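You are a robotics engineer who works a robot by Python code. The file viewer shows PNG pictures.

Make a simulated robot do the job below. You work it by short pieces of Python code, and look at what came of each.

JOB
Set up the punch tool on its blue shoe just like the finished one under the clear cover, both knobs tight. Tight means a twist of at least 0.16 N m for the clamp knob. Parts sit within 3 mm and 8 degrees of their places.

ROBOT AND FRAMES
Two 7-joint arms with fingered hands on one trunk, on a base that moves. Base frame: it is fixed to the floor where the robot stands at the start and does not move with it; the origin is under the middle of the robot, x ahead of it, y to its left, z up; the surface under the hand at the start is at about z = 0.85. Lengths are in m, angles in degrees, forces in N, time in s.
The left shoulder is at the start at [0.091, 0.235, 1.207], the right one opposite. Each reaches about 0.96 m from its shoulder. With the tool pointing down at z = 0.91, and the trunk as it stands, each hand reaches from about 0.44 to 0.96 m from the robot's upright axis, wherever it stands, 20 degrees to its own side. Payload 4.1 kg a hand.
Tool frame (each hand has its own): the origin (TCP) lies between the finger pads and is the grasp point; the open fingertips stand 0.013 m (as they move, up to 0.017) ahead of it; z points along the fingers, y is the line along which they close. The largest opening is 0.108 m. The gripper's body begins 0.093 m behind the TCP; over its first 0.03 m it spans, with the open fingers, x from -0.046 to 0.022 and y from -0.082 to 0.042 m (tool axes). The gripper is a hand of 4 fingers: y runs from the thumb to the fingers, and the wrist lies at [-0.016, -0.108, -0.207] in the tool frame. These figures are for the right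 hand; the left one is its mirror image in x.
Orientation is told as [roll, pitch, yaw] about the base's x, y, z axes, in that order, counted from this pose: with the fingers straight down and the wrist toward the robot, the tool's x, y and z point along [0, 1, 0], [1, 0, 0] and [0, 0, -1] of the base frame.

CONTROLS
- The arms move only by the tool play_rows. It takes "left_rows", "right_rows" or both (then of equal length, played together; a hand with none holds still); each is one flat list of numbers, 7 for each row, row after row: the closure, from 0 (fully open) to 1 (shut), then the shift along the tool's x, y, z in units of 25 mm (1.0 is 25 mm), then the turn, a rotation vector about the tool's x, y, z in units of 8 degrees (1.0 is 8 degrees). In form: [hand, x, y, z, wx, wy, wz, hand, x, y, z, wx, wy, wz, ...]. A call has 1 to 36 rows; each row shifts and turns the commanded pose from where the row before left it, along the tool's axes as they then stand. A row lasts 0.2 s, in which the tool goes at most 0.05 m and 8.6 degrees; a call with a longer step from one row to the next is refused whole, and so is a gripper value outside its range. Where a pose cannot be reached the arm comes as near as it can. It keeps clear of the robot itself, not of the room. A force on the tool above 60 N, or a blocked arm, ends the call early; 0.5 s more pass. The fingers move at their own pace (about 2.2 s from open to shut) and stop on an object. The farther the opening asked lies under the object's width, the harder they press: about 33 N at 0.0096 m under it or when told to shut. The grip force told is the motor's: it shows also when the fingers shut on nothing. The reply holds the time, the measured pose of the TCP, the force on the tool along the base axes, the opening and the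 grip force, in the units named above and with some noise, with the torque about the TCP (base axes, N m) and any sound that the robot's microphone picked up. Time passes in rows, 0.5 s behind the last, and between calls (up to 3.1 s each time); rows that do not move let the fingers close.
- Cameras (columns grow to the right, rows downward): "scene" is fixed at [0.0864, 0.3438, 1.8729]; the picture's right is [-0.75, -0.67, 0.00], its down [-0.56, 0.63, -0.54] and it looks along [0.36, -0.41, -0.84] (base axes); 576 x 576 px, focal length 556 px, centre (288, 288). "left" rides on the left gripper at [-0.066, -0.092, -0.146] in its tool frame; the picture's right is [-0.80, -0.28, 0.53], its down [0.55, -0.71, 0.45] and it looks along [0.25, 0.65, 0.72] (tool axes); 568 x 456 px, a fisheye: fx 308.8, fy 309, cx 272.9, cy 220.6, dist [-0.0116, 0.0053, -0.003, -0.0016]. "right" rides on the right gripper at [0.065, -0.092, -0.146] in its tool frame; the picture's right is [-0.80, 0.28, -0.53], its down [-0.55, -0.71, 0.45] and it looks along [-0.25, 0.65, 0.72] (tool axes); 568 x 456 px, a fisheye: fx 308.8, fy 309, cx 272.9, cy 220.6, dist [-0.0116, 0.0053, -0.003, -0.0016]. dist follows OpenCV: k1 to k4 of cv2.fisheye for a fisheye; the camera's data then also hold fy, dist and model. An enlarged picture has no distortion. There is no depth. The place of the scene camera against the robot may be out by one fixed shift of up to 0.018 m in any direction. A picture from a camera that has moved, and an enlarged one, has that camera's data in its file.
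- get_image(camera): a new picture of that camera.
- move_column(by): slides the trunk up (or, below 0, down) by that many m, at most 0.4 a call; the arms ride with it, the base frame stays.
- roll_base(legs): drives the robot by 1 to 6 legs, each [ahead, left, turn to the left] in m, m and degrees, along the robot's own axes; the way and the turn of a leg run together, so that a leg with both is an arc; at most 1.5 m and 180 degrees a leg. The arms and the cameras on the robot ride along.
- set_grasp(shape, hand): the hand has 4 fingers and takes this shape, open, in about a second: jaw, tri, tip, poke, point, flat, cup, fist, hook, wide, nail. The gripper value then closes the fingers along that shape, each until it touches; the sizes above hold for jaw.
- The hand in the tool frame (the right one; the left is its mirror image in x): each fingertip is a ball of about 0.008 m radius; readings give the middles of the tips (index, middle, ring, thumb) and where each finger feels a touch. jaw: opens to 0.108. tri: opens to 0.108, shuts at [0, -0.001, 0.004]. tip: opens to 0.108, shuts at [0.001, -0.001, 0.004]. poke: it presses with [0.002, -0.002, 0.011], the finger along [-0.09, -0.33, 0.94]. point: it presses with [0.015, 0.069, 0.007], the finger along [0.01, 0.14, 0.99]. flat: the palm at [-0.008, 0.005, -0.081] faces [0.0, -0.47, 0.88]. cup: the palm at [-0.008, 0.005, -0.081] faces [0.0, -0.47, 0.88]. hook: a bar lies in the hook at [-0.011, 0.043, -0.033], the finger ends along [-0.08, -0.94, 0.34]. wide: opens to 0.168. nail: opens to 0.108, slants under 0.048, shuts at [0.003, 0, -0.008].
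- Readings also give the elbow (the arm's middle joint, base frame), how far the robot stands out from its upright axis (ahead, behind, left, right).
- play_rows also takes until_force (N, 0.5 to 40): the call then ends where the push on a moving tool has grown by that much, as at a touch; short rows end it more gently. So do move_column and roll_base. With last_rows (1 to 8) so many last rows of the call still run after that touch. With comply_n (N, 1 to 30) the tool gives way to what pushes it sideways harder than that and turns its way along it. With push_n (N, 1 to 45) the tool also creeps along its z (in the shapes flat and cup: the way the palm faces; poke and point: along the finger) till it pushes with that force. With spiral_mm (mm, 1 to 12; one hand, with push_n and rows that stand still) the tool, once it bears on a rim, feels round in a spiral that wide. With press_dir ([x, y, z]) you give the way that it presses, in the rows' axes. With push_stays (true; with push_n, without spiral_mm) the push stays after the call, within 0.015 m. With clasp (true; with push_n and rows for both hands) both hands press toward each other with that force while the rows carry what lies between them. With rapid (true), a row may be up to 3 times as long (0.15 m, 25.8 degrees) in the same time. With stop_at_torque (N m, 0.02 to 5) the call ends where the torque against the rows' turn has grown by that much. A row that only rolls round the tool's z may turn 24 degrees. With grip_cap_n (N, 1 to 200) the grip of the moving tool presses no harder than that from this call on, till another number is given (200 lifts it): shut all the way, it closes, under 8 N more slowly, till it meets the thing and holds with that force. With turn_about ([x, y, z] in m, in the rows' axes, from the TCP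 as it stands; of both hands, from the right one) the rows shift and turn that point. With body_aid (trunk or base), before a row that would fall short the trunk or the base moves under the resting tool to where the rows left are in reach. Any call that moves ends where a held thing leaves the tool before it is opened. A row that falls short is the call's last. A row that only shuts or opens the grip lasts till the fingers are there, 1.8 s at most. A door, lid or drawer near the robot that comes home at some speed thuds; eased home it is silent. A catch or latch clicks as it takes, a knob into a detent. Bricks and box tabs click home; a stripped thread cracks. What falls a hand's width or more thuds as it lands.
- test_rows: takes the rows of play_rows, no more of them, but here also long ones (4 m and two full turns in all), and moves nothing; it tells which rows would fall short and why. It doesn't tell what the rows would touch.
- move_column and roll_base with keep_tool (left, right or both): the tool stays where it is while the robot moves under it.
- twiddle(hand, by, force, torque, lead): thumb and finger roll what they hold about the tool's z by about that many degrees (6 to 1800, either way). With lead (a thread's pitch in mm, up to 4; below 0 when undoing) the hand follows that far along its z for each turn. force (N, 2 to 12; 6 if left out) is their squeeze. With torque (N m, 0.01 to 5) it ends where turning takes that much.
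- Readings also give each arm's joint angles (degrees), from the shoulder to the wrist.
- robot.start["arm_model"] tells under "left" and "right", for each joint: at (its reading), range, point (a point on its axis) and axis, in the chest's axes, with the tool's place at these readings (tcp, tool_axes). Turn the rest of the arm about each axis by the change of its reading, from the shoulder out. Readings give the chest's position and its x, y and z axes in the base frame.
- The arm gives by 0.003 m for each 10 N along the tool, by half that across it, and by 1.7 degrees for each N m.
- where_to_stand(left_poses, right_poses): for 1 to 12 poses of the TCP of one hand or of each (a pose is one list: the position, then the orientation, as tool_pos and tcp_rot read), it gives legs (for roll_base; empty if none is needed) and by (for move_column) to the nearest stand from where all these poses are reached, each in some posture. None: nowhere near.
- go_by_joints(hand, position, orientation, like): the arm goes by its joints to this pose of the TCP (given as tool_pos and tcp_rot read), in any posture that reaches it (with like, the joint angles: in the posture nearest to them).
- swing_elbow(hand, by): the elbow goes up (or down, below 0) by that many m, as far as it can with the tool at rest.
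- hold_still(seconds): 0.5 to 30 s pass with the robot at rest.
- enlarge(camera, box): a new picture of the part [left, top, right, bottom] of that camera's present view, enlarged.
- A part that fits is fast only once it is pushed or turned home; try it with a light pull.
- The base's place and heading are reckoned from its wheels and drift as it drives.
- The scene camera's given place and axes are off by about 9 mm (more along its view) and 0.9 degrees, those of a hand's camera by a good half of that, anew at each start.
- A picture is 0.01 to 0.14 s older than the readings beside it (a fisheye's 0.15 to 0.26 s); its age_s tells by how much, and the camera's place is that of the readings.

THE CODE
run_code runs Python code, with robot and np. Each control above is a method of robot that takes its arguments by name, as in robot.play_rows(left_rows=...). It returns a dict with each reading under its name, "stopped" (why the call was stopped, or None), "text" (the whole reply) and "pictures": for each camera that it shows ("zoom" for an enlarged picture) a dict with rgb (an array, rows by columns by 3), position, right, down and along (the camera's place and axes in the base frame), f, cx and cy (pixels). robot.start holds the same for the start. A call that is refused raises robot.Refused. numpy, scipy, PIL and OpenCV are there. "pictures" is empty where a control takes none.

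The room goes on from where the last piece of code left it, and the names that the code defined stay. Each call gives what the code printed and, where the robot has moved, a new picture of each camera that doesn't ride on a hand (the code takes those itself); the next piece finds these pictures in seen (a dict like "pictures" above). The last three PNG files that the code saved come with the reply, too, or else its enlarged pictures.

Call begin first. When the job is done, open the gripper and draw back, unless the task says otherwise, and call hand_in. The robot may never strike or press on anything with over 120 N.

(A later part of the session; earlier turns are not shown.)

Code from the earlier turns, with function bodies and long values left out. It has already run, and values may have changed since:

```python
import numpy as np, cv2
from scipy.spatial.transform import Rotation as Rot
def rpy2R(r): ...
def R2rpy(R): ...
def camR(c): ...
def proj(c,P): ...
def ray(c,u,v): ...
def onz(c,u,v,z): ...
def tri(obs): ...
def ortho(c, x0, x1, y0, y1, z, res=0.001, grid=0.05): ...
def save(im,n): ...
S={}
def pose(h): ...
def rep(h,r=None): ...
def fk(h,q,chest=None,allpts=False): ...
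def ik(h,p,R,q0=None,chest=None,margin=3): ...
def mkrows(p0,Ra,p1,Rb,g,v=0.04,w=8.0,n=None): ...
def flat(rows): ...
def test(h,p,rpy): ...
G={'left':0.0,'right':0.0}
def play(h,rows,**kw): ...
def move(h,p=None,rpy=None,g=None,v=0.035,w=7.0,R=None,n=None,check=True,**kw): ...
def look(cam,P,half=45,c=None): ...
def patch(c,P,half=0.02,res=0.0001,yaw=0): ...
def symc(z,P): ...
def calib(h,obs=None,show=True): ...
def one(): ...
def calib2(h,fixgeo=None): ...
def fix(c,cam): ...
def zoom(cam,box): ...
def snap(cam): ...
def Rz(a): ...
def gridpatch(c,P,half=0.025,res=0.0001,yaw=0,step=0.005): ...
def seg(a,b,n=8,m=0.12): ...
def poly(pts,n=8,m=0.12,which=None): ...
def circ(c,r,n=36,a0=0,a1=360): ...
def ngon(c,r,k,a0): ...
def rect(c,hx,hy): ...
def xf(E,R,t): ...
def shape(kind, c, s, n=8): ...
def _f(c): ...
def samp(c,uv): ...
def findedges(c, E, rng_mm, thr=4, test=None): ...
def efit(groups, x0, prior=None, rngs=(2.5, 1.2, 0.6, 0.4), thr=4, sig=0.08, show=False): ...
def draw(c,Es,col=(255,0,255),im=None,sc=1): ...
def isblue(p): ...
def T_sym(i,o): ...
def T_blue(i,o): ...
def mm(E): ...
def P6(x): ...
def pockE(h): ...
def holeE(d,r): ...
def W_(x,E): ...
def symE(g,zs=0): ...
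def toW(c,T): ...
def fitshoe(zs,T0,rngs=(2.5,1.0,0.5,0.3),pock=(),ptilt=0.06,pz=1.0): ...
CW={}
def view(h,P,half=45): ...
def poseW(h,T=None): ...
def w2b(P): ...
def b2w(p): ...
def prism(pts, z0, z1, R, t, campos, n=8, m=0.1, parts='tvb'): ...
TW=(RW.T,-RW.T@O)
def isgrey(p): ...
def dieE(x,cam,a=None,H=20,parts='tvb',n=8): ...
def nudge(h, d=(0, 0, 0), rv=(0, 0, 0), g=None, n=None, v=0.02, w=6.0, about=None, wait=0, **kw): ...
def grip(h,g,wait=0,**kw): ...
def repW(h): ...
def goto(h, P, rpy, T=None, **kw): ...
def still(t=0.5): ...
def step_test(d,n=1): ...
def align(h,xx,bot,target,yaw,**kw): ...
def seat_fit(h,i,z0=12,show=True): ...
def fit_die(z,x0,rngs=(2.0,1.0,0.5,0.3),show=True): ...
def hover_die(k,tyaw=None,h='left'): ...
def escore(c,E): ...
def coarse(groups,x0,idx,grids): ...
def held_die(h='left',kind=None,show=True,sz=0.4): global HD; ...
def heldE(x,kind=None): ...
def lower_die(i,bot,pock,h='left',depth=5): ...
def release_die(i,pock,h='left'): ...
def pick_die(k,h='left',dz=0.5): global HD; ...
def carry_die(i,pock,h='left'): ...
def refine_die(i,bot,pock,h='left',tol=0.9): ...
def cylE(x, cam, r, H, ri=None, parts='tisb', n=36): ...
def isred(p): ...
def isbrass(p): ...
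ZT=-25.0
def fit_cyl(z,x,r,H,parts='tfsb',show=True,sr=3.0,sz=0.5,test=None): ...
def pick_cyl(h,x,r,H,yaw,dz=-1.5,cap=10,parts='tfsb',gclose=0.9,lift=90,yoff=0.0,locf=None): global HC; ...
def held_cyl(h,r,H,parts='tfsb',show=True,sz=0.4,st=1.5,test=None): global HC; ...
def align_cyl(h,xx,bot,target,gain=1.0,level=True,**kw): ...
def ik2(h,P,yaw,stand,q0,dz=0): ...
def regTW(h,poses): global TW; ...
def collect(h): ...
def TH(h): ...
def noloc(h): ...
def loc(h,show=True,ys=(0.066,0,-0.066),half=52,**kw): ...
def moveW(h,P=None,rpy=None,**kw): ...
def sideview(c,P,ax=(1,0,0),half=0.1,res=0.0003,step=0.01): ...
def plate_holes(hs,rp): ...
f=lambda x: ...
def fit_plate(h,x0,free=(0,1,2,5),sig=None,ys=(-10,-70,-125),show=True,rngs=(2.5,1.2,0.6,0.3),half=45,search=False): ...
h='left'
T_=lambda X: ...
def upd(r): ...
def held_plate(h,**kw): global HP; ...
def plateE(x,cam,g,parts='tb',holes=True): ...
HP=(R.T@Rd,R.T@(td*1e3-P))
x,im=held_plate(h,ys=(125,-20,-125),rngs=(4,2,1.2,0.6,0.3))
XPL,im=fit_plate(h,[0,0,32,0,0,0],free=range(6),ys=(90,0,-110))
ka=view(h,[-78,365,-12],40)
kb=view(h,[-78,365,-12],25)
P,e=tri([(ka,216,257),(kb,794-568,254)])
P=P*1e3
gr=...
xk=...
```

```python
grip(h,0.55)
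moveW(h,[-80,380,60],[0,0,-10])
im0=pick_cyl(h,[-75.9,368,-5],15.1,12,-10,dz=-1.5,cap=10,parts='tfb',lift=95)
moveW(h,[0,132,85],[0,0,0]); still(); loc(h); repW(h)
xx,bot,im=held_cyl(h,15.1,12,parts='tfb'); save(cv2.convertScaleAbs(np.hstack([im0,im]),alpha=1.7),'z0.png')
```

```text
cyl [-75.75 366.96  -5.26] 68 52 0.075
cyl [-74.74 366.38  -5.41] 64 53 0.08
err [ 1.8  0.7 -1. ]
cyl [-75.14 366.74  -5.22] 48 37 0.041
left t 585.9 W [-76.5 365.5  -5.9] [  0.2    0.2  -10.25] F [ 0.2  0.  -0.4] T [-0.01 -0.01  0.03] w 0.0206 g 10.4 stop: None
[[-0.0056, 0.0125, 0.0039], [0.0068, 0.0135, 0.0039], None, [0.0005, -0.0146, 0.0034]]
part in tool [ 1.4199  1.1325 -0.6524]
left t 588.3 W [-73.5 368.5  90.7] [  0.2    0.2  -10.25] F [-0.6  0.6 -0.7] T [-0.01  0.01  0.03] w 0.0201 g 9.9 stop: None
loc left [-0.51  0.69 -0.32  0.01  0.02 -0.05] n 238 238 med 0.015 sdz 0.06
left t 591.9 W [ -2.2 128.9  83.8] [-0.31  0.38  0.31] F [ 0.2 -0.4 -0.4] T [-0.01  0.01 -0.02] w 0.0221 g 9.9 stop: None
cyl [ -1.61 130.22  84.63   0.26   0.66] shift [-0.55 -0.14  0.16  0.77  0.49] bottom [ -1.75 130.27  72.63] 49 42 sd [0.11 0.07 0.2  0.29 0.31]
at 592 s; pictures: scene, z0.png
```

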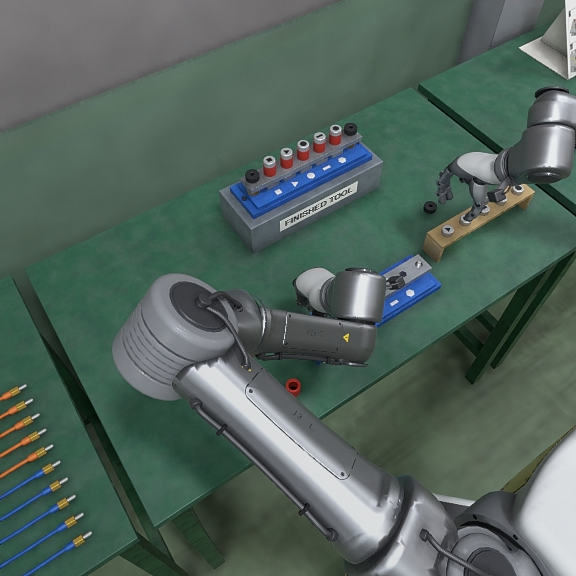

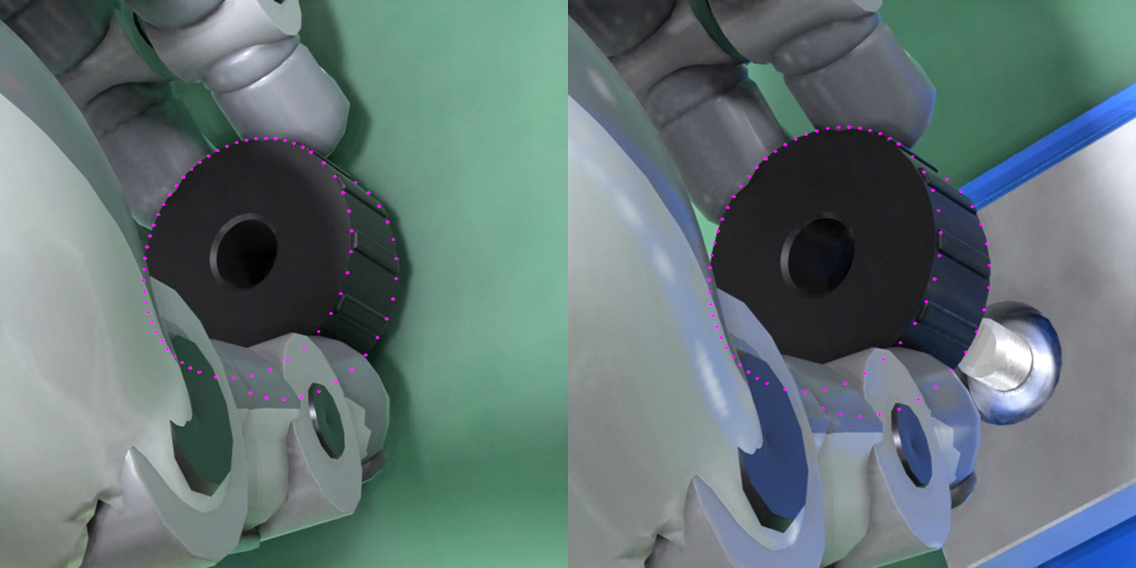

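```python
moveW('right',[-10,-150,160],[0,-10,10]); moveW('right',[0,-110,115],[0,-38,25]); print(S['right_joint angles'])
def kbot(xx): R,t=P6([*xx,0]); return t*1e3+R@[0,0,-20]
align_cyl(h,xx,kbot(xx),[0,132,45],v=0.005); still(); loc(h); repW(h); xx,bot,im=held_cyl(h,15.1,12,parts='tfb'); print(kbot(xx))
loc('right'); z=view('right',[0,132,48],28)
save(cv2.convertScaleAbs(np.hstack([im,draw(z,np.vstack([cylE([*xx,0],z,15.1,12,parts='tfb'),mm(circ([0,132,40.4],3))]))]),alpha=1.5),'z0.png'); save(CW['right']['rgb'],'h.png')
```

```text
[28.1, 74.7, -31.3, 136.7, -161.1, 42.2, -116.8]
loc left [-1.33 -0.64 -0.52 -0.06  0.03 -0.14] n 218 218 med 0.015 sdz 0.06
left t 596.3 W [  1.3 132.7  63.9] [-0.64 -0.33  0.29] F [ 0.2 -0.6  0.1] T [0.01 0.01 0.  ] w 0.0221 g 10.5 stop: None
cyl [  0.51 132.44  64.35  -0.54  -0.19] shift [-1.38 -1.52 -0.33 -0.47 -0.14] bottom [  0.55 132.33  52.36] 56 45 sd [0.1  0.07 0.18 0.24 0.25]
[  0.5759 132.2518  44.3557]
loc right [-0.3   0.06  0.41 -0.01  0.05 -0.09] n 286 286 med 0.017 sdz 0.06
at 596 s; pictures: scene, z0.png, h.png
```

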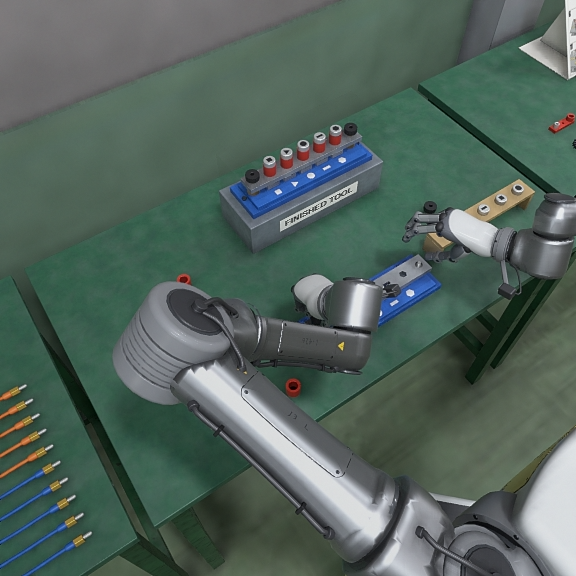

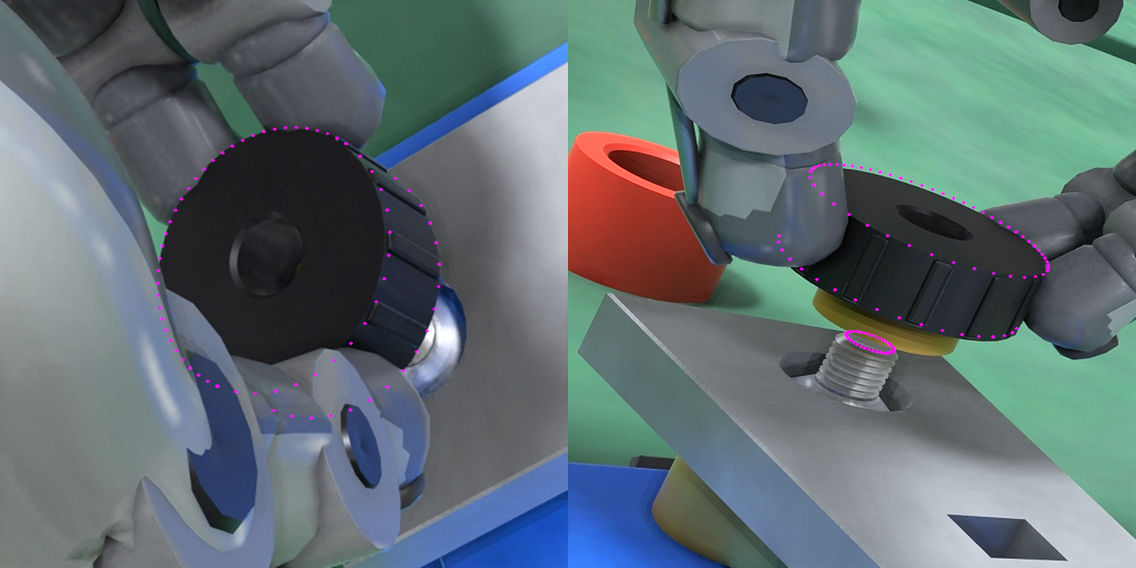

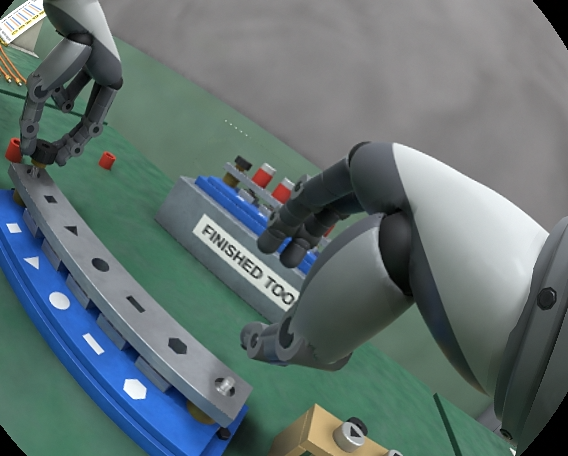

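```python
KX=np.array(xx)
def knob2(x0=None,cams=('left','right'),show=True,relock=True,sr=2.0):
    global KX
    x0=np.array(KX if x0 is None else x0,float); gr=[]
    for c in cams:
        if relock: loc(c,show=False)
        d=np.linalg.norm(CW[c]['position']*1e3-x0[:3]); z=view(c,x0[:3]-[0,0,8],max(25,45*185/d))
        if z: gr.append((z,lambda x,z=z:cylE([*x,0],z,15.1,12,parts='tfb'),None))
    g=np.arange(-sr,sr+.1,0.5); x1,_=coarse(gr,x0,(0,1,2),(g,g,np.arange(-3,3.1,0.5)))
    xx,inf=efit(gr,x1,prior=lambda x:np.r_[x[3:5]/2,(x[2]-x1[2])/2],rngs=(1.0,0.6,0.4,0.3),thr=2)
    if show: print('knob top',np.round(xx,2),'hub bottom',np.round(kbot(xx),2),inf['n'],inf['inl'])
    KX=xx; return xx,cv2.convertScaleAbs(np.hstack([draw(g[0],g[1](xx)) for g in gr]),alpha=1.5)
xx,im=knob2()
b_=kbot(xx); r=nudge(h,[-b_[0]*.5,(132-b_[1])*.5,-12],v=0.001,until_force=2.5); repW(h)
r=grip(h,G[h],wait=6,push_n=3); repW(h); still()
P,R=poseW(h,TW); xx,im=knob2([0,132,P[2]+0.5,0,0]); save(im,'z0.png')
```

```text
knob top [  0.83 132.64  63.51  -0.02  -1.74] hub bottom [  1.43 132.63  43.52] 116 86
STOPPED stopped in row 8 (left hand): the force on the tool changed by as much as was asked; the commanded pose now lies on the row's line, as far along as the tool got
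left t 598.4 W [  0.9 132.8  59.1] [-0.64 -0.33  0.29] F [-2.6 -1.8 -0.5] T [ 0.    0.02 -0.01] w 0.0225 g 9.7 stop: stopped in row 8 (left hand): the force on the tool changed by as much as was asked; the commanded pose now lies on the row's line, as far along as the tool got
left t 600.3 W [  2.5 132.5  58.1] [-0.74 -0.43  0.29] F [-3.4 -3.9  3.4] T [0.   0.02 0.06] w 0.0227 g 9.5 stop: None
knob top [ -0.27 131.75  57.61   0.24  -0.46] hub bottom [ -0.11 131.83  37.61] 111 85
at 601 s; pictures: scene, z0.png
```

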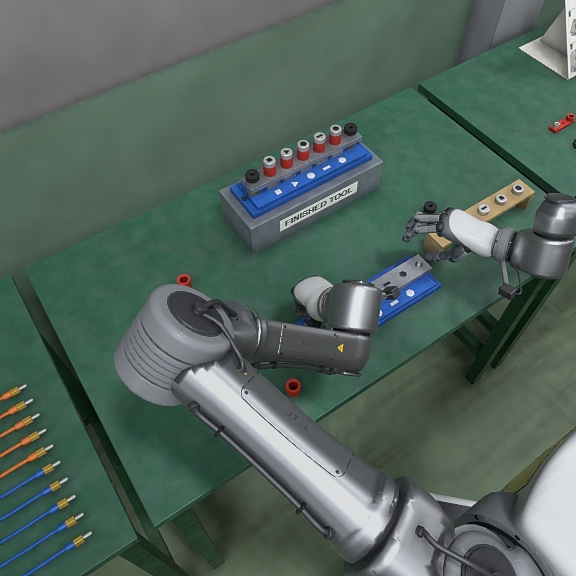

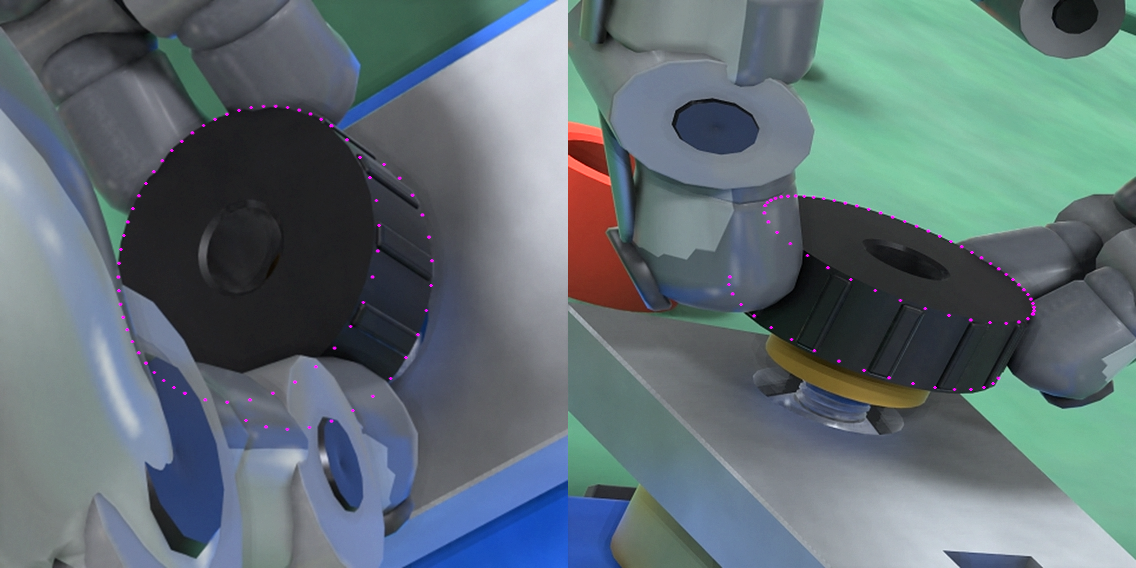

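```python
nudge(h,[-1.3,-1.0,0]); still(1); repW(h); print(np.round(TW[0]@S['left_mean force'],1))
def turn(h,deg,step=6,about=None,**kw):
    n=int(np.ceil(abs(deg)/step)); rows=[[G[h],0,0,0,0,0,deg/n/8]]*n
    t=robot.test_rows(**{h+'_rows':flat(rows)})['text']
    if 'every row is in reach' not in t: raise RuntimeError(t)
    if about is not None: kw['turn_about']=[float(v) for v in about]
    return play(h,rows,**kw)
r=turn(h,80,5,push_n=3,stop_at_torque=0.15); print(r['text'][:900]); repW(h); still()
xx,im=knob2([0,132,57.4,0,0]); save(im,'z0.png')
```

```text
left t 602.5 W [  0.1 131.5  57.2] [-0.67 -0.42  0.16] F [ 0.2 -1.3  1.8] T [ 0.02 -0.03  0.02] w 0.0219 g 9.5 stop: None
[-0.2 -1.9  2.1]
clock: 606.2
left_tool_pos: [0.4092, -0.0961, 0.9309]
left_tcp_rot: [0.3, -0.8, -93.8]
left_contact_force: [-3.8, 0.9, 1.9]
left_ft_torque: [0.01, -0.01, 0.05]
left_gripper_width: 0.0213
left_gripper_force: 9.6
left_shape: tri
left_fingertips: [[-0.0096, 0.0169, 0.0038], [0.01, 0.0182, 0.0042], [0.0276, -0.0037, -0.0707], [0.001, -0.0214, 0.0033]]
left_touch: [[-0.0074, 0.0126, 0.0036], [0.0068, 0.0125, 0.0035], -, [0.0008, -0.0148, 0.0035]]
left_joint angles: [110.0, 48.4, -135.5, 112.7, 23.2, 8.0, 68.5]
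left_elbow: [0.3437, 0.2564, 1.3644]
right_tool_pos: [0.3482, -0.3318, 0.9897]
right_tcp_rot: [0.2, -38.0, 10.8]
right_contact_force: [-0.2, 0.1, 0.4]
right_ft_torque: [0.0, 0.01, 0.02]
right_gripper_width: 0.0458
right_gripper_force: 0.0
right_shape: tri
right_fingertips: [[0.0091, 0.0291, 0.0056], [-0.0099, 0.0309, 0.0042], [-0.0274, -0.0078, -0.0595], [-0.0028, -0.0306, 0.0029]]
righ
left t 606.2 W [ -1.3 131.6  56. ] [  0.33  -0.77 -79.84] F [-3.9 -0.   1.9] T [ 0.01 -0.01  0.05] w 0.0213 g 9.6 stop: None
knob top [  0.09 132.    57.35   0.1    0.45] hub bottom [ -0.07 132.03  37.35] 110 86
at 607 s; pictures: scene, z0.png
```

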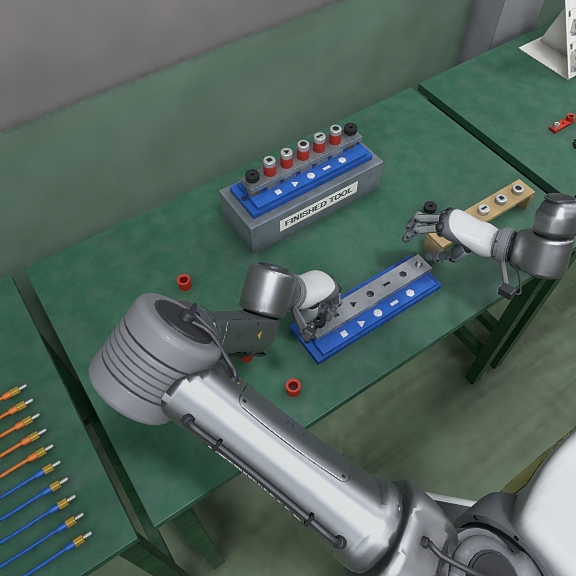

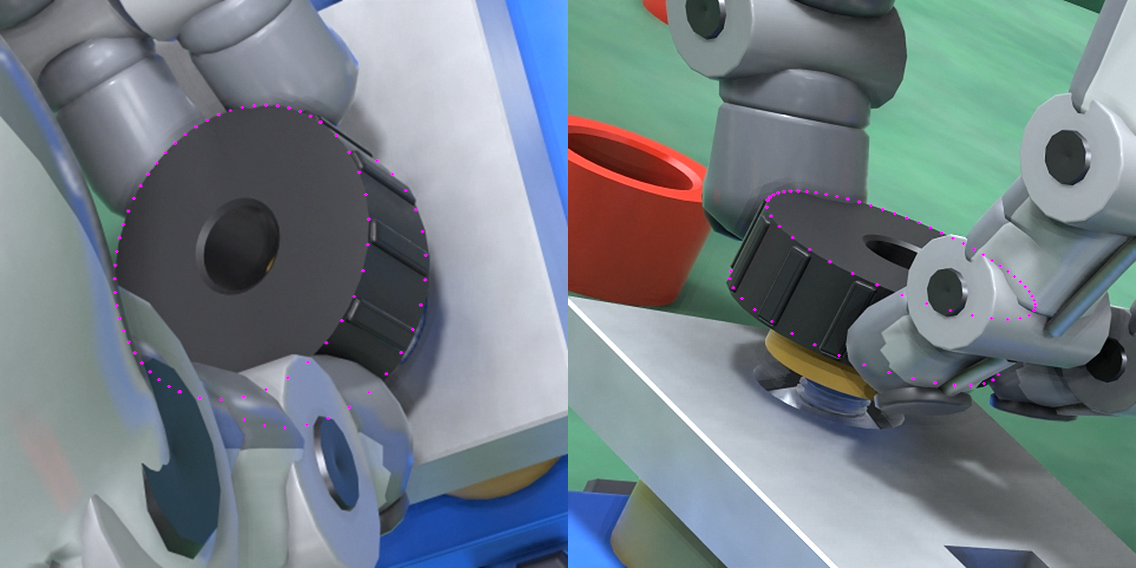

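```python
def stroke(h,Y,y0,deg,cap=10,tq=0.12,step=7,cams=('left','right'),push=2):
    grip(h,0.58,wait=0)
    P,R=poseW(h,TH(h)); yaw=R2rpy(R)[2]
    turn(h,yaw-y0,8) if abs(yaw-y0)>1 else None
    for it in range(2):
        still(); loc(h,show=False); P,R=poseW(h); tgt=np.array([0,Y,KX[2]-1.5]); e=tgt-P
        rv=np.degrees(Rot.from_matrix(rpy2R([0,0,R2rpy(R)[2]])@R.T).as_rotvec())
        if np.abs(e).max()<1.3 and np.abs(rv).max()<1.0: break
        nudge(h,e*0.6,rv*0.7)
    grip(h,0.92,wait=1,grip_cap_n=cap)
    r=turn(h,deg,step,push_n=push,stop_at_torque=tq); st=r['stopped']; repW(h); still()
    xx,im=knob2([0,Y,KX[2]-0.3,0,0],cams=cams,sr=1.0); return st,im
for k in range(5):
    st,im=stroke('left',132,25,90)
    if st: break
save(im,'z0.png')
```

```text
left t 616.9 W [ -2.  132.4  56.4] [  0.41  -0.6  -65.08] F [-1.9 -1.2  1.7] T [-0.03  0.01  0.02] w 0.0197 g 10.2 stop: None
knob top [ -0.4  131.41  56.83   1.83  -0.9 ] hub bottom [ -0.08 132.04  36.84] 110 83
left t 628.4 W [  0.7 132.9  54.7] [  0.52  -0.07 -65.3 ] F [ 5.1 -0.1  1.6] T [-0.01 -0.02  0.02] w 0.0237 g 10.5 stop: None
knob top [ -0.32 132.18  56.65  -0.77  -1.38] hub bottom [  0.16 131.91  36.65] 106 81
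left t 640.5 W [  0.1 131.7  53.6] [ -0.19  -0.1  -64.28] F [ 2.7 -3.   2.2] T [-0.03 -0.02  0.  ] w 0.021 g 10.2 stop: None
knob top [ -0.34 131.84  56.29   0.28  -1.16] hub bottom [  0.07 131.94  36.29] 111 89
left t 651.7 W [ -1.1 131.9  53.6] [  0.02   0.13 -64.78] F [-3.9  1.8  2.1] T [0.02 0.06 0.01] w 0.0223 g 10.4 stop: None
knob top [ -0.27 132.04  56.12  -0.08  -0.56] hub bottom [ -0.08 132.01  36.12] 107 77
left t 664.4 W [ -1.4 131.7  54.3] [  0.11   0.7  -65.09] F [-7.   1.7  1.2] T [0.06 0.01 0.02] w 0.0253 g 10.2 stop: None
knob top [ -0.33 131.93  55.82  -0.01  -1.16] hub bottom [  0.08 131.93  35.82] 98 77
at 665 s; pictures: scene, z0.png
```

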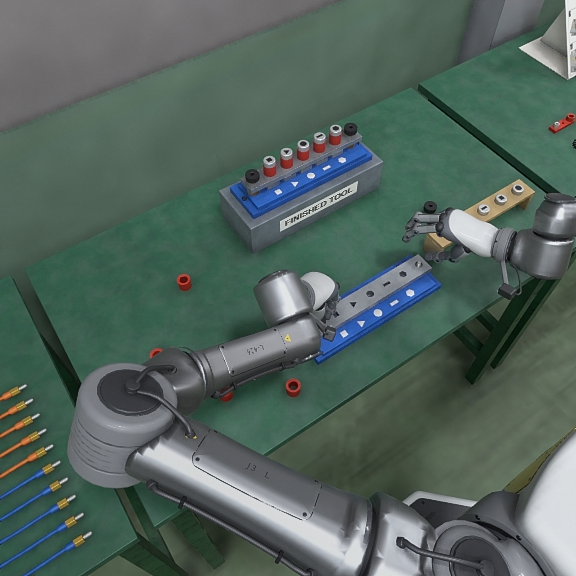

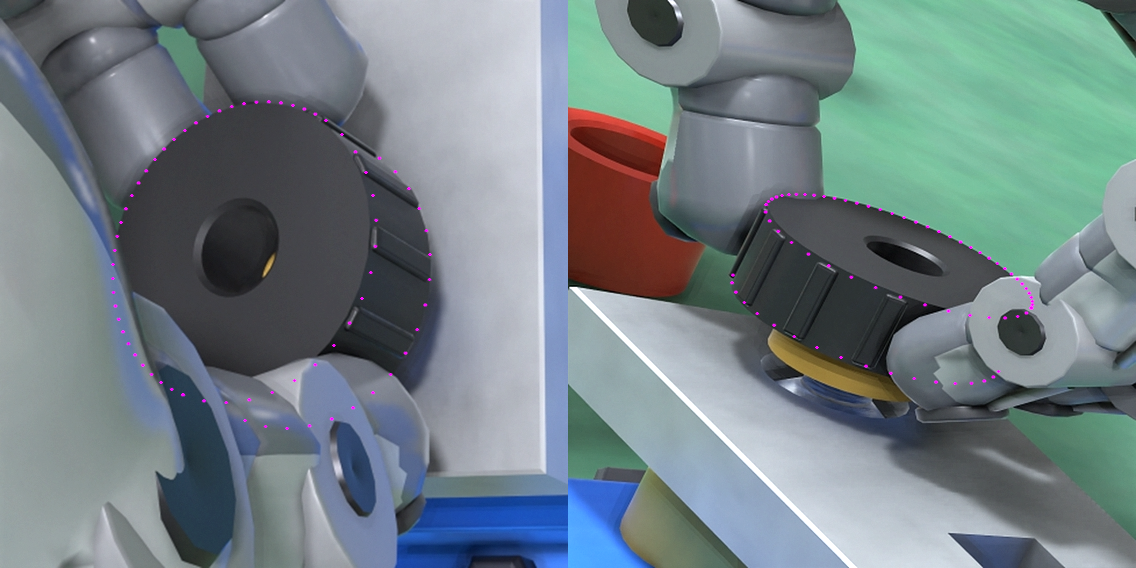

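```python
for k in range(14):
    st,im=stroke('left',132,25,90,step=7 if KX[2]>52.8 else 4)
    if st: break
save(im,'z0.png')
```

```text
left t 675.5 W [ -3.6 132.4  54.4] [  0.22   0.44 -65.17] F [-5.5  0.4  1. ] T [0.01 0.01 0.04] w 0.0228 g 10.5 stop: None
knob top [  0.02 132.03  55.58   0.06   0.28] hub bottom [ -0.08 132.05  35.58] 109 85
left t 688.2 W [ -1.5 131.2  53.4] [ -0.09   0.01 -65.04] F [-2.  -0.8  1.1] T [ 0.   -0.01  0.04] w 0.0245 g 9.8 stop: None
knob top [ -0.39 132.02  55.34  -0.36  -0.38] hub bottom [ -0.26 131.89  35.34] 112 84
left t 699.5 W [  1.2 132.9  51.1] [ -0.08   0.03 -64.82] F [-0.2 -1.   2.4] T [-0.01  0.04  0.02] w 0.0232 g 10.2 stop: None
knob top [  0.01 131.8   54.91   0.46   0.26] hub bottom [ -0.08 131.96  34.91] 109 92
left t 710.6 W [ -1.  132.9  51.7] [  0.02  -0.07 -65.09] F [-0.7  0.  -0.3] T [0.01 0.   0.02] w 0.0248 g 10.5 stop: None
knob top [  0.01 131.94  54.55   0.46   0.28] hub bottom [ -0.08 132.1   34.55] 113 90
left t 722.4 W [ -0.3 133.5  50.7] [  0.21   0.02 -64.91] F [-0.7  0.6  1.2] T [ 0.01 -0.02  0.03] w 0.0234 g 10.0 stop: None
knob top [ -0.05 131.91  54.37   0.2    0.45] hub bottom [ -0.21 131.98  34.37] 106 85
left t 733.3 W [ -1.3 131.2  51.8] [  0.12  -0.07 -65.12] F [-3.6  0.8  2.7] T [0.04 0.02 0.  ] w 0.0235 g 10.9 stop: None
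knob top [ -0.28 131.87  53.91   0.51  -0.94] hub bottom [  0.05 132.04  33.92] 101 83
left t 745.5 W [ -0.  132.9  51.3] [  0.11   0.12 -64.82] F [-0.7  0.  -0.1] T [0.   0.04 0.05] w 0.0224 g 10.0 stop: None
knob top [ -0.31 131.91  53.53   0.27  -2.02] hub bottom [  0.39 132.01  33.54] 102 79
left t 755.8 W [ -1.5 130.9  50.1] [ -0.1   -0.41 -64.84] F [-1.5  0.6  0.1] T [ 0.03 -0.    0.04] w 0.022 g 10.2 stop: None
knob top [ -0.82 131.15  53.63   0.52  -0.97] hub bottom [ -0.48 131.34  33.63] 106 82
left t 768.0 W [ -0.  132.1  49.1] [ -0.08  -0.28 -65.11] F [-2.1 -1.   1.9] T [-0.01 -0.    0.05] w 0.0234 g 10.2 stop: None
knob top [  0.18 132.02  53.04  -0.05   0.3 ] hub bottom [  0.08 132.01  33.04] 105 83
left t 778.3 W [ -1.8 131.7  50. ] [ -0.19  -0.19 -64.78] F [-1.6 -0.8  1.9] T [-0.04  0.04  0.01] w 0.0243 g 9.7 stop: None
knob top [ -0.04 131.98  52.85  -0.18   0.19] hub bottom [ -0.1  131.92  32.85] 115 89
STOPPED stopped in row 7 (left hand): the torque grew by the amount asked; the commanded pose is now the measured one
left t 788.6 W [ -0.  132.9  49.8] [  0.63   0.2  -10.39] F [-0.   1.3  1. ] T [-0.01  0.02 -0.04] w 0.0233 g 10.0 stop: stopped in row 7 (left hand): the torque grew by the amount asked; the commanded pose is now the measured one
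knob top [ -0.28 131.94  52.73  -0.39  -0.34] hub bottom [ -0.16 131.8   32.73] 110 91
at 789 s; pictures: scene, z0.png
```

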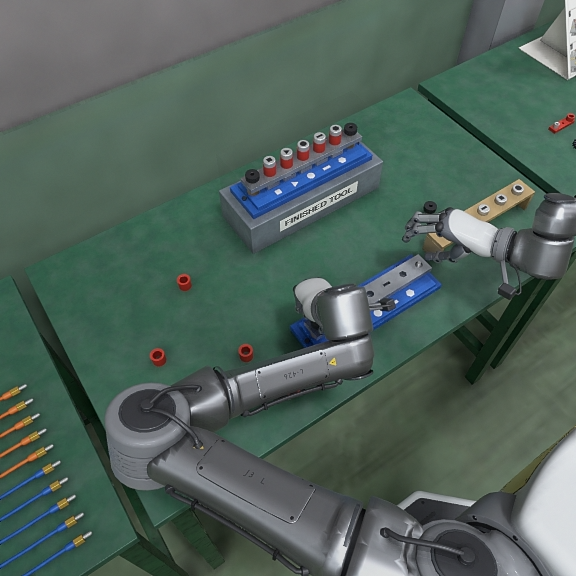

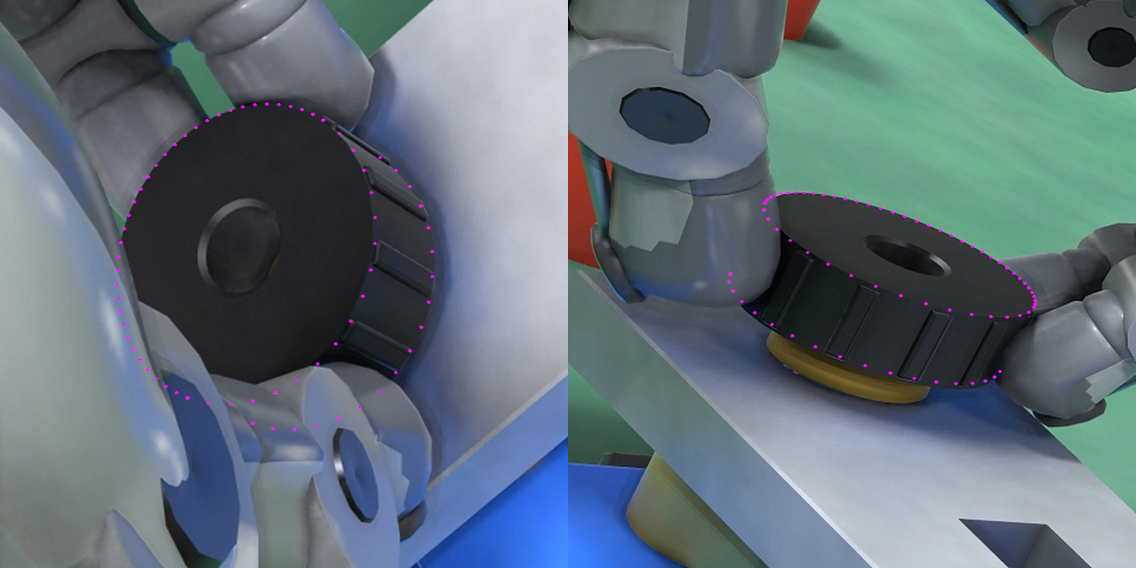

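```python
def tq(h,n=4):
    T=[];F=[]
    for i in range(n): still(0.5); T.append(TW[0]@S[h+'_ft_torque']); F.append(TW[0]@S[h+'_contact_force'])
    T=np.mean(T,0);F=np.mean(F,0); P,R=poseW(h); d=(np.array([0,132 if P[1]>0 else -132,P[2]])-P)*1e-3
    return T[2]-np.cross(d,F)[2],F
def tighten(h,goal=0.26,step=3,nmax=16):
    for k in range(nmax):
        turn(h,step,1.5); t,F=tq(h); print(k,'yaw',round(R2rpy(poseW(h)[1])[2],1),'torque',round(t,3),'F',np.round(F,1),'g',S[h+'_gripper_force'])
        if t>=goal: break
    return t
grip(h,0.95,wait=1,grip_cap_n=20); print(tq(h))
t=tighten(h); xx,im=knob2([0,132,52.6,0,0],sr=1); save(im,'z0.png')
```

```text
(np.float64(0.020574214522038944), array([-0.1493,  1.5343,  0.475 ]))
0 yaw -13.3 torque 0.126 F [-1.4 -2.6  2. ] g 19.9
1 yaw -16.0 torque 0.213 F [-1.5  1.2 -0.1] g 19.5
2 yaw -18.8 torque 0.25 F [ 1.1 -0.3  2.1] g 19.8
3 yaw -21.9 torque 0.278 F [-1.4  1.4 -0.5] g 19.8
knob top [ -0.45 131.76  52.68   0.11  -1.06] hub bottom [ -0.08 131.8   32.68] 108 90
at 804 s; pictures: scene, z0.png
```

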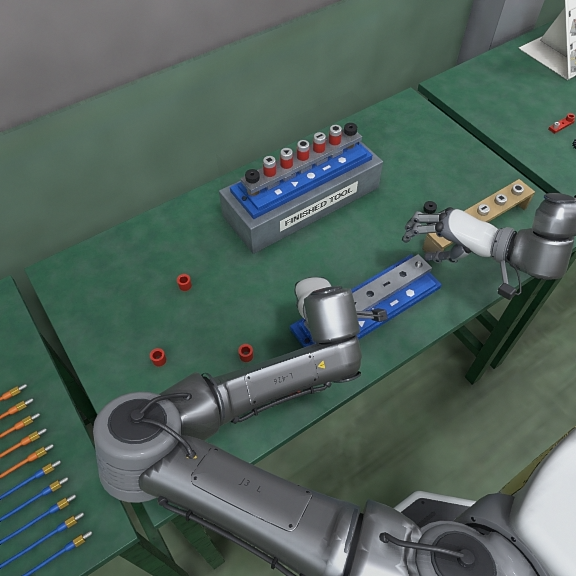

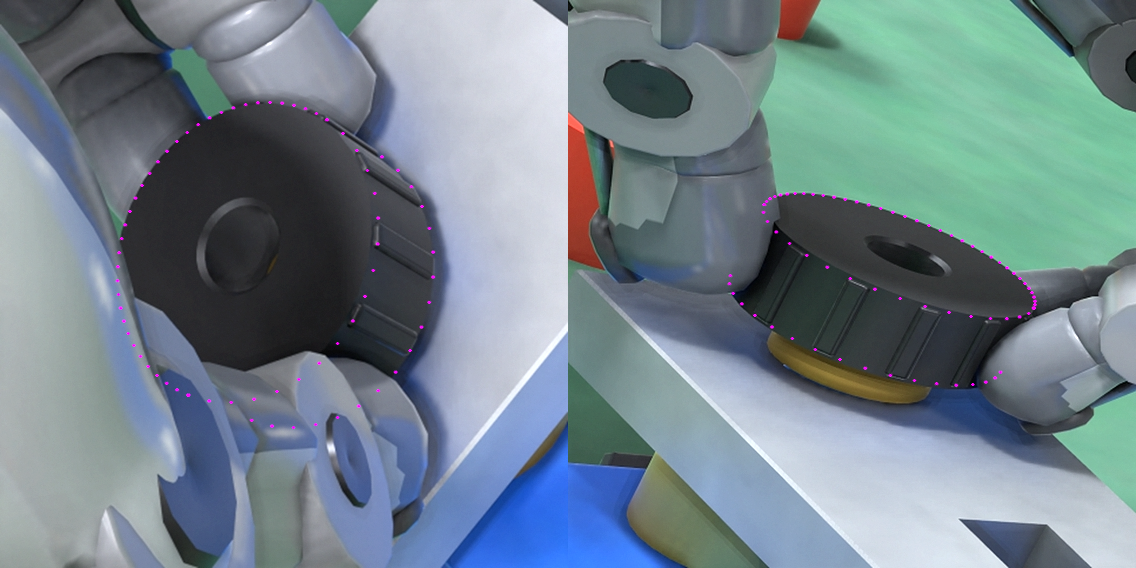

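```python
grip('left',0.55,wait=1); nudge('left',[0,0,70],v=0.012); moveW('left',[10,190,170],[0,0,-20])
moveW('right',[20,-160,170],[0,0,0]); 
moveW('left',[0,125,125],[0,-36,-30]); print(S['left_joint angles'])
h='right'; grip(h,0.55)
moveW(h,[130,-296,130],[0,0,0]); still(); noloc(h); xk2,im=fit_cyl(view(h,[130,-296,-10],40),[130.4,-296.2,-4.5],15.1,12,parts='tfb',sr=5)
save(im,'z0.png'); save(CW[h]['rgb'],'h.png')
```

```text
[58.8, 57.5, -84.1, 135.5, -14.7, -60.6, 93.0]
cyl [ 131.41 -296.35   -5.5 ] 72 43 0.147
at 815 s; pictures: scene, z0.png, h.png
```

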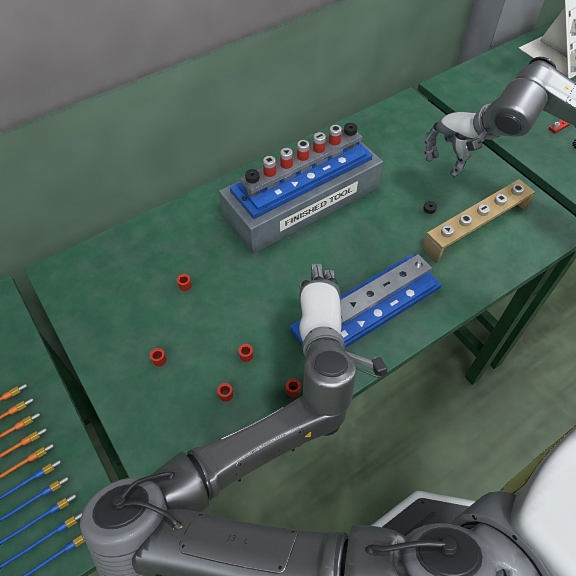

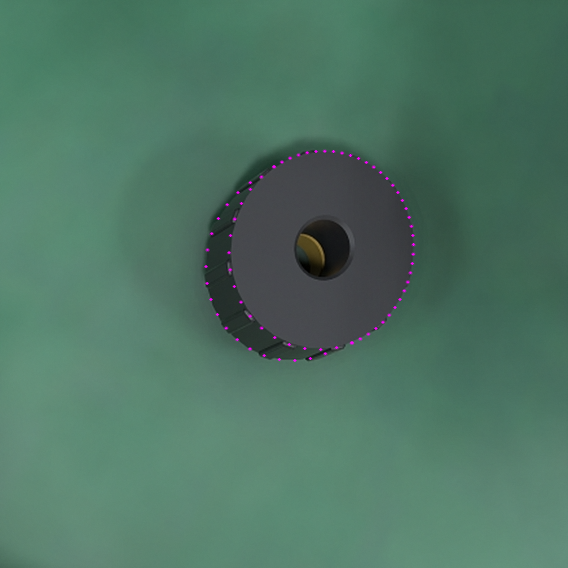

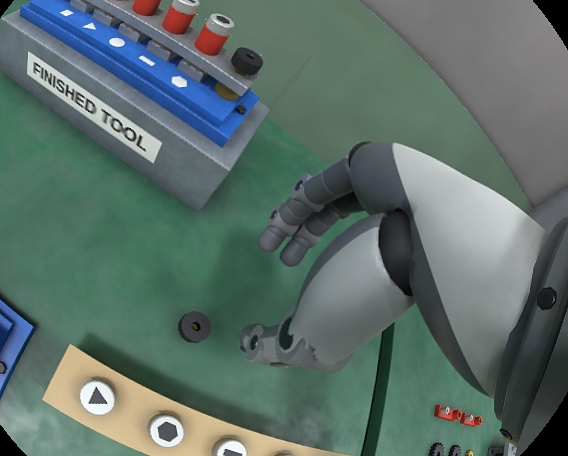

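```python
im0=pick_cyl(h,[131.2,-296.3,-4.7],15.1,12,0,dz=-1.5,cap=10,parts='tfb',lift=110)
moveW(h,[0,-132,100],[0,0,0]); moveW(h,[0,-132,80],[0,0,0]); still(); loc(h); repW(h)
xx,bot,im=held_cyl(h,15.1,12,parts='tfb')
align_cyl(h,xx,kbot(xx),[0,-132.2,45],v=0.005); still(); loc(h); repW(h); xx,bot,im=held_cyl(h,15.1,12,parts='tfb'); print(kbot(xx))
xx,im=knob2(xx); save(im,'z0.png'); save(CW['left']['rgb'],'h.png')
```

```text
cyl [ 130.93 -295.65   -5.33] 71 55 0.058
cyl [ 131.03 -296.26   -4.35] 67 52 0.059
err [0.7 0.5 0.9]
cyl [ 128.57 -296.68   -3.32] 55 46 0.044
right t 821.8 W [ 130.4 -296.7   -6.8] [ 0.2   0.3  -0.15] F [-0.7 -0.2 -0.3] T [0.01 0.01 0.01] w 0.0215 g 10.0 stop: None
[[0.0065, 0.0136, 0.0045], [-0.0071, 0.0128, 0.0042], None, [-0.0014, -0.0149, 0.0031]]
part in tool [ 0.0552 -1.8086 -3.4411]
right t 824.4 W [ 128.8 -297.8  101.9] [ 0.1   0.2  -0.15] F [-0.8 -0.4 -0.2] T [0.01 0.01 0.  ] w 0.0217 g 9.5 stop: None
loc right [ 0.17 -0.56 -0.85  0.05  0.03 -0.14] n 208 208 med 0.025 sdz 0.06
right t 827.5 W [  -0.3 -132.7   82.2] [ 0.05 -0.03 -0.  ] F [-0.1 -0.5  0. ] T [ 0.01 -0.01  0.  ] w 0.0214 g 10.2 stop: None
cyl [  -2.33 -131.79   84.77    0.53    1.  ] shift [-0.26  0.86 -0.87  0.68  1.32] bottom [  -2.54 -131.68   72.77] 58 49 sd [0.11 0.07 0.18 0.21 0.27]
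loc right [ 0.54  0.19 -0.08 -0.    0.02 -0.07] n 136 136 med 0.02 sdz 0.07
right t 829.3 W [   4.3 -130.6   61.7] [-0.5  -0.92 -0.08] F [ 0.8  0.1 -0.6] T [ 0.   -0.01  0.  ] w 0.0218 g 10.2 stop: None
cyl [   2.72 -130.53   64.59    0.2    -1.89] shift [ 0.48 -0.88  0.34  0.22 -2.  ] bottom [   3.11 -130.49   52.59] 52 43 sd [0.13 0.08 0.21 0.22 0.27]
[   3.3768 -130.4587   44.5961]
knob top [   4.13 -131.02   62.76   -2.41   -1.26] hub bottom [   4.57 -131.86   42.78] 107 82
at 829 s; pictures: scene, z0.png, h.png
```

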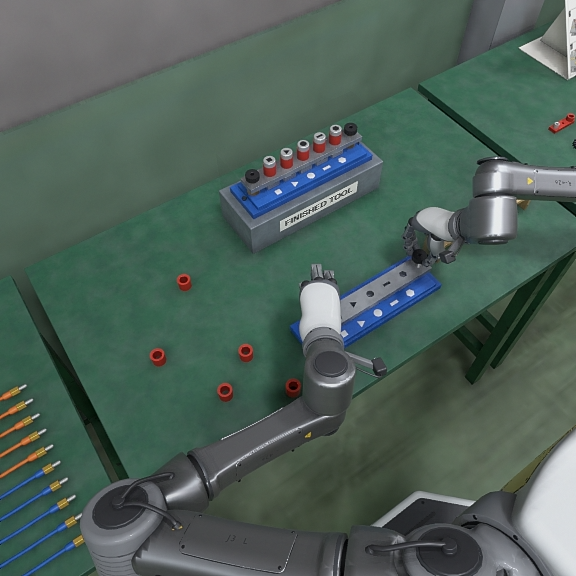

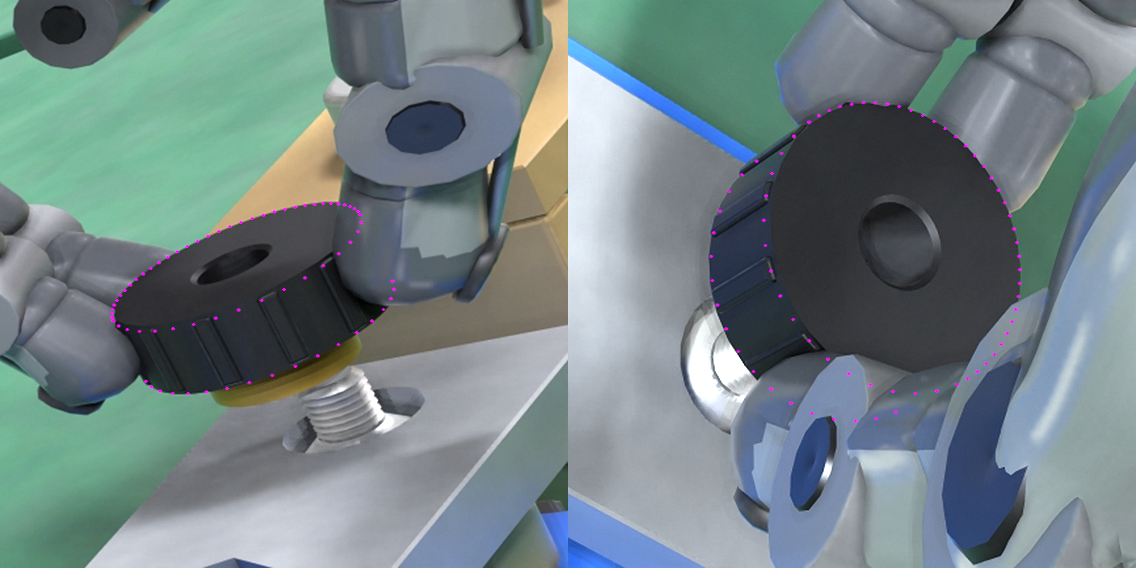

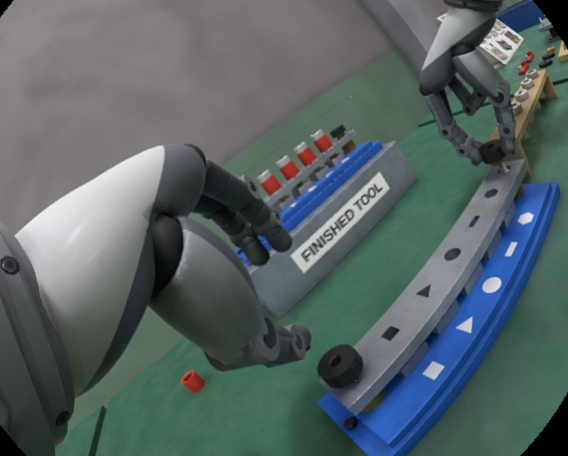

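```python
for it in range(6):
    b_=kbot(xx); e=np.array([0,-132.2,43.5])-b_
    if np.abs(e[:2]).max()<0.8: break
    P0,_=poseW(h,TH(h)); P,R=poseW(h); nudge(h,e*0.65,np.array([-xx[3],-xx[4],0])*(0.6 if it<2 else 0),about=b_-P); still(); P1,_=poseW(h,TH(h))
    xx,im=knob2([*(xx[:3]+P1-P0),0,0],sr=3)
save(im,'z0.png')
if np.abs(e[:2]).max()<0.8:
    r=nudge(h,[0,0,-10],v=0.001,until_force=2.5); repW(h)
    r=grip(h,G[h],wait=6,push_n=3); repW(h); still()
    P,R=poseW(h,TH(h)); xx,im=knob2([0,-132,P[2]+1.5,0,0]); save(im,'z1.png')
```

```text
knob top [   2.34 -131.78   63.14   -0.36   -1.3 ] hub bottom [   2.79 -131.91   43.15] 98 84
knob top [   0.15 -132.9    63.21   -0.6    -0.13] hub bottom [   0.19 -133.11   43.21] 107 90
knob top [   0.02 -132.33   63.13   -0.48   -0.41] hub bottom [   0.16 -132.5    43.13] 104 91
STOPPED stopped in row 9 (right hand): the force on the tool changed by as much as was asked; the commanded pose now lies on the row's line, as far along as the tool got
right t 836.0 W [   0.9 -129.6   58.2] [ 1.04  0.38 -0.2 ] F [ 1.2  0.1 -2.4] T [ 0.01 -0.02  0.02] w 0.0217 g 10.1 stop: stopped in row 9 (right hand): the force on the tool changed by as much as was asked; the commanded pose now lies on the row's line, as far along as the tool got
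right t 837.9 W [   1.  -131.8   57.1] [ 1.04  0.28 -0.2 ] F [3.4 0.8 1.8] T [-0.01 -0.05 -0.01] w 0.022 g 10.4 stop: None
knob top [  -0.02 -131.72   57.2    -1.93   -1.1 ] hub bottom [   0.36 -132.39   37.22] 111 93
at 838 s; pictures: scene, z0.png, z1.png
```

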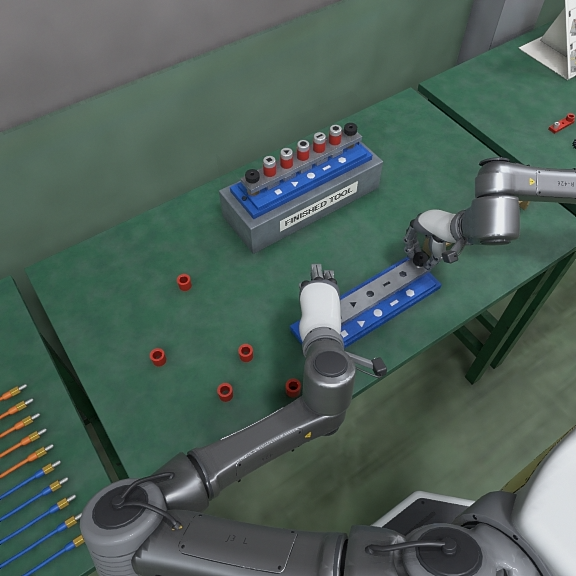

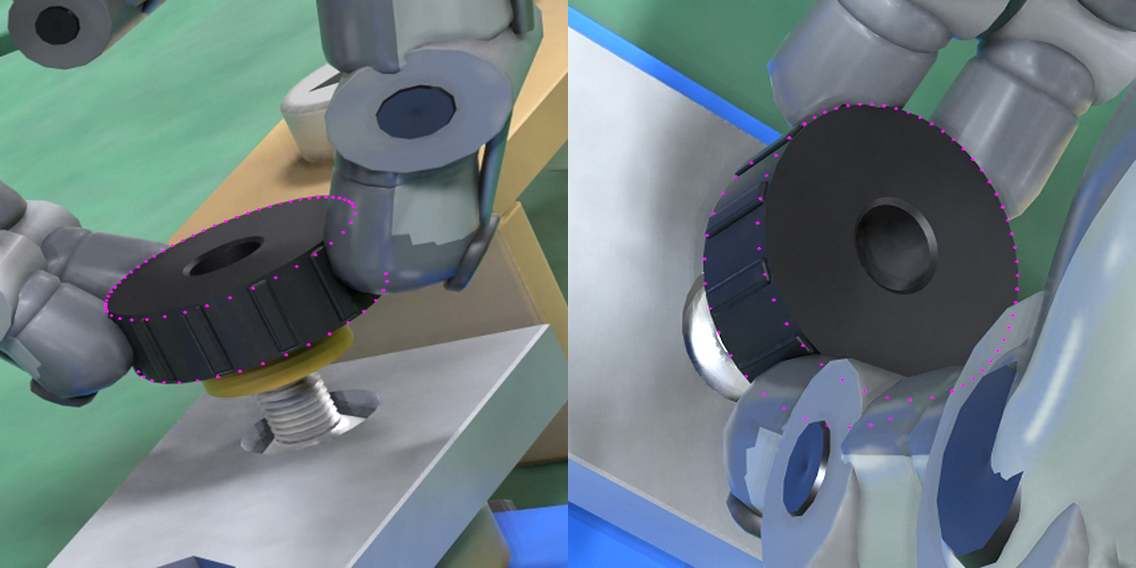

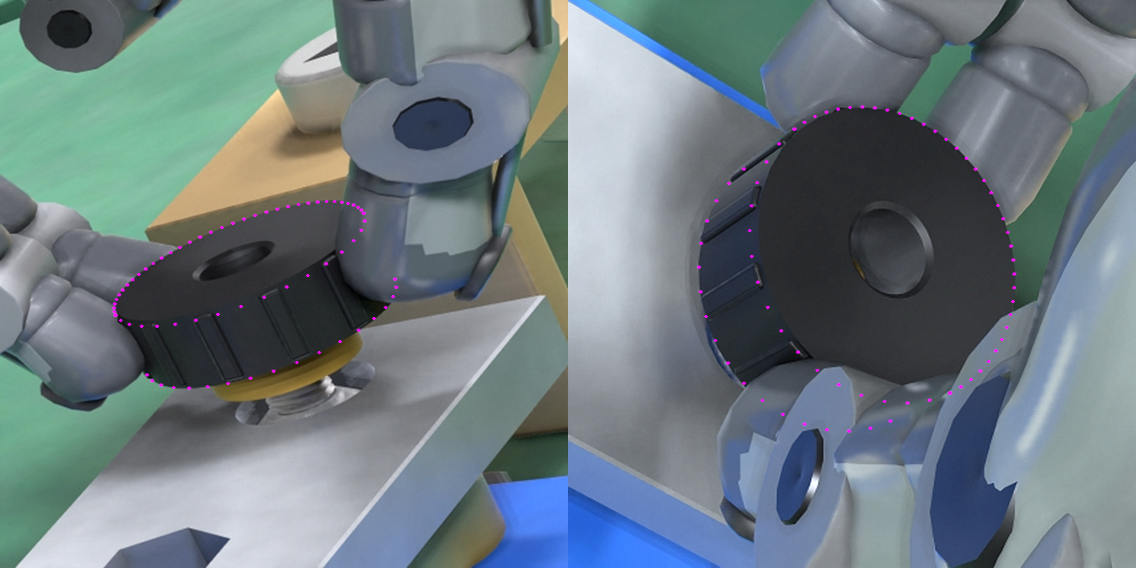

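```python
print(S.get("right joints allow a turn about the tool's z of"),S['right_joint angles'])
for d in(45,60,75,-15,-25,-35):
    n=int(np.ceil(abs(d)/6)); print(d,robot.test_rows(right_rows=flat([[G[h],0,0,0,0,0,d/n/8]]*n))['text'].split('\n')[0][:140])
nudge(h,[1.0,0.3,0]); r=turn(h,45,5,push_n=3,stop_at_torque=0.15); repW(h); print(S['right_joint angles']); still()
xx,im=knob2([0,-132,57.2,0,0]); save(im,'z0.png')
```

```text
[310.0, -40.0] [48.1, 63.4, -42.1, 121.1, -131.1, 81.9, -118.2]
45 every row is in reach
60 every row is in reach
75 every row is in reach
-15 every row is in reach
-25 every row is in reach
-35 every row is in reach
right t 841.4 W [   2.  -131.9   55.1] [  0.58   0.85 -45.02] F [ 1.5 -0.6  2.6] T [-0.04 -0.04 -0.02] w 0.0222 g 10.1 stop: None
[55.0, 50.4, -45.6, 116.6, -139.0, 116.8, -78.9]
knob top [  -0.18 -131.76   57.4    -0.76   -0.62] hub bottom [   0.03 -132.03   37.4 ] 106 78
at 842 s; pictures: scene, z0.png
```

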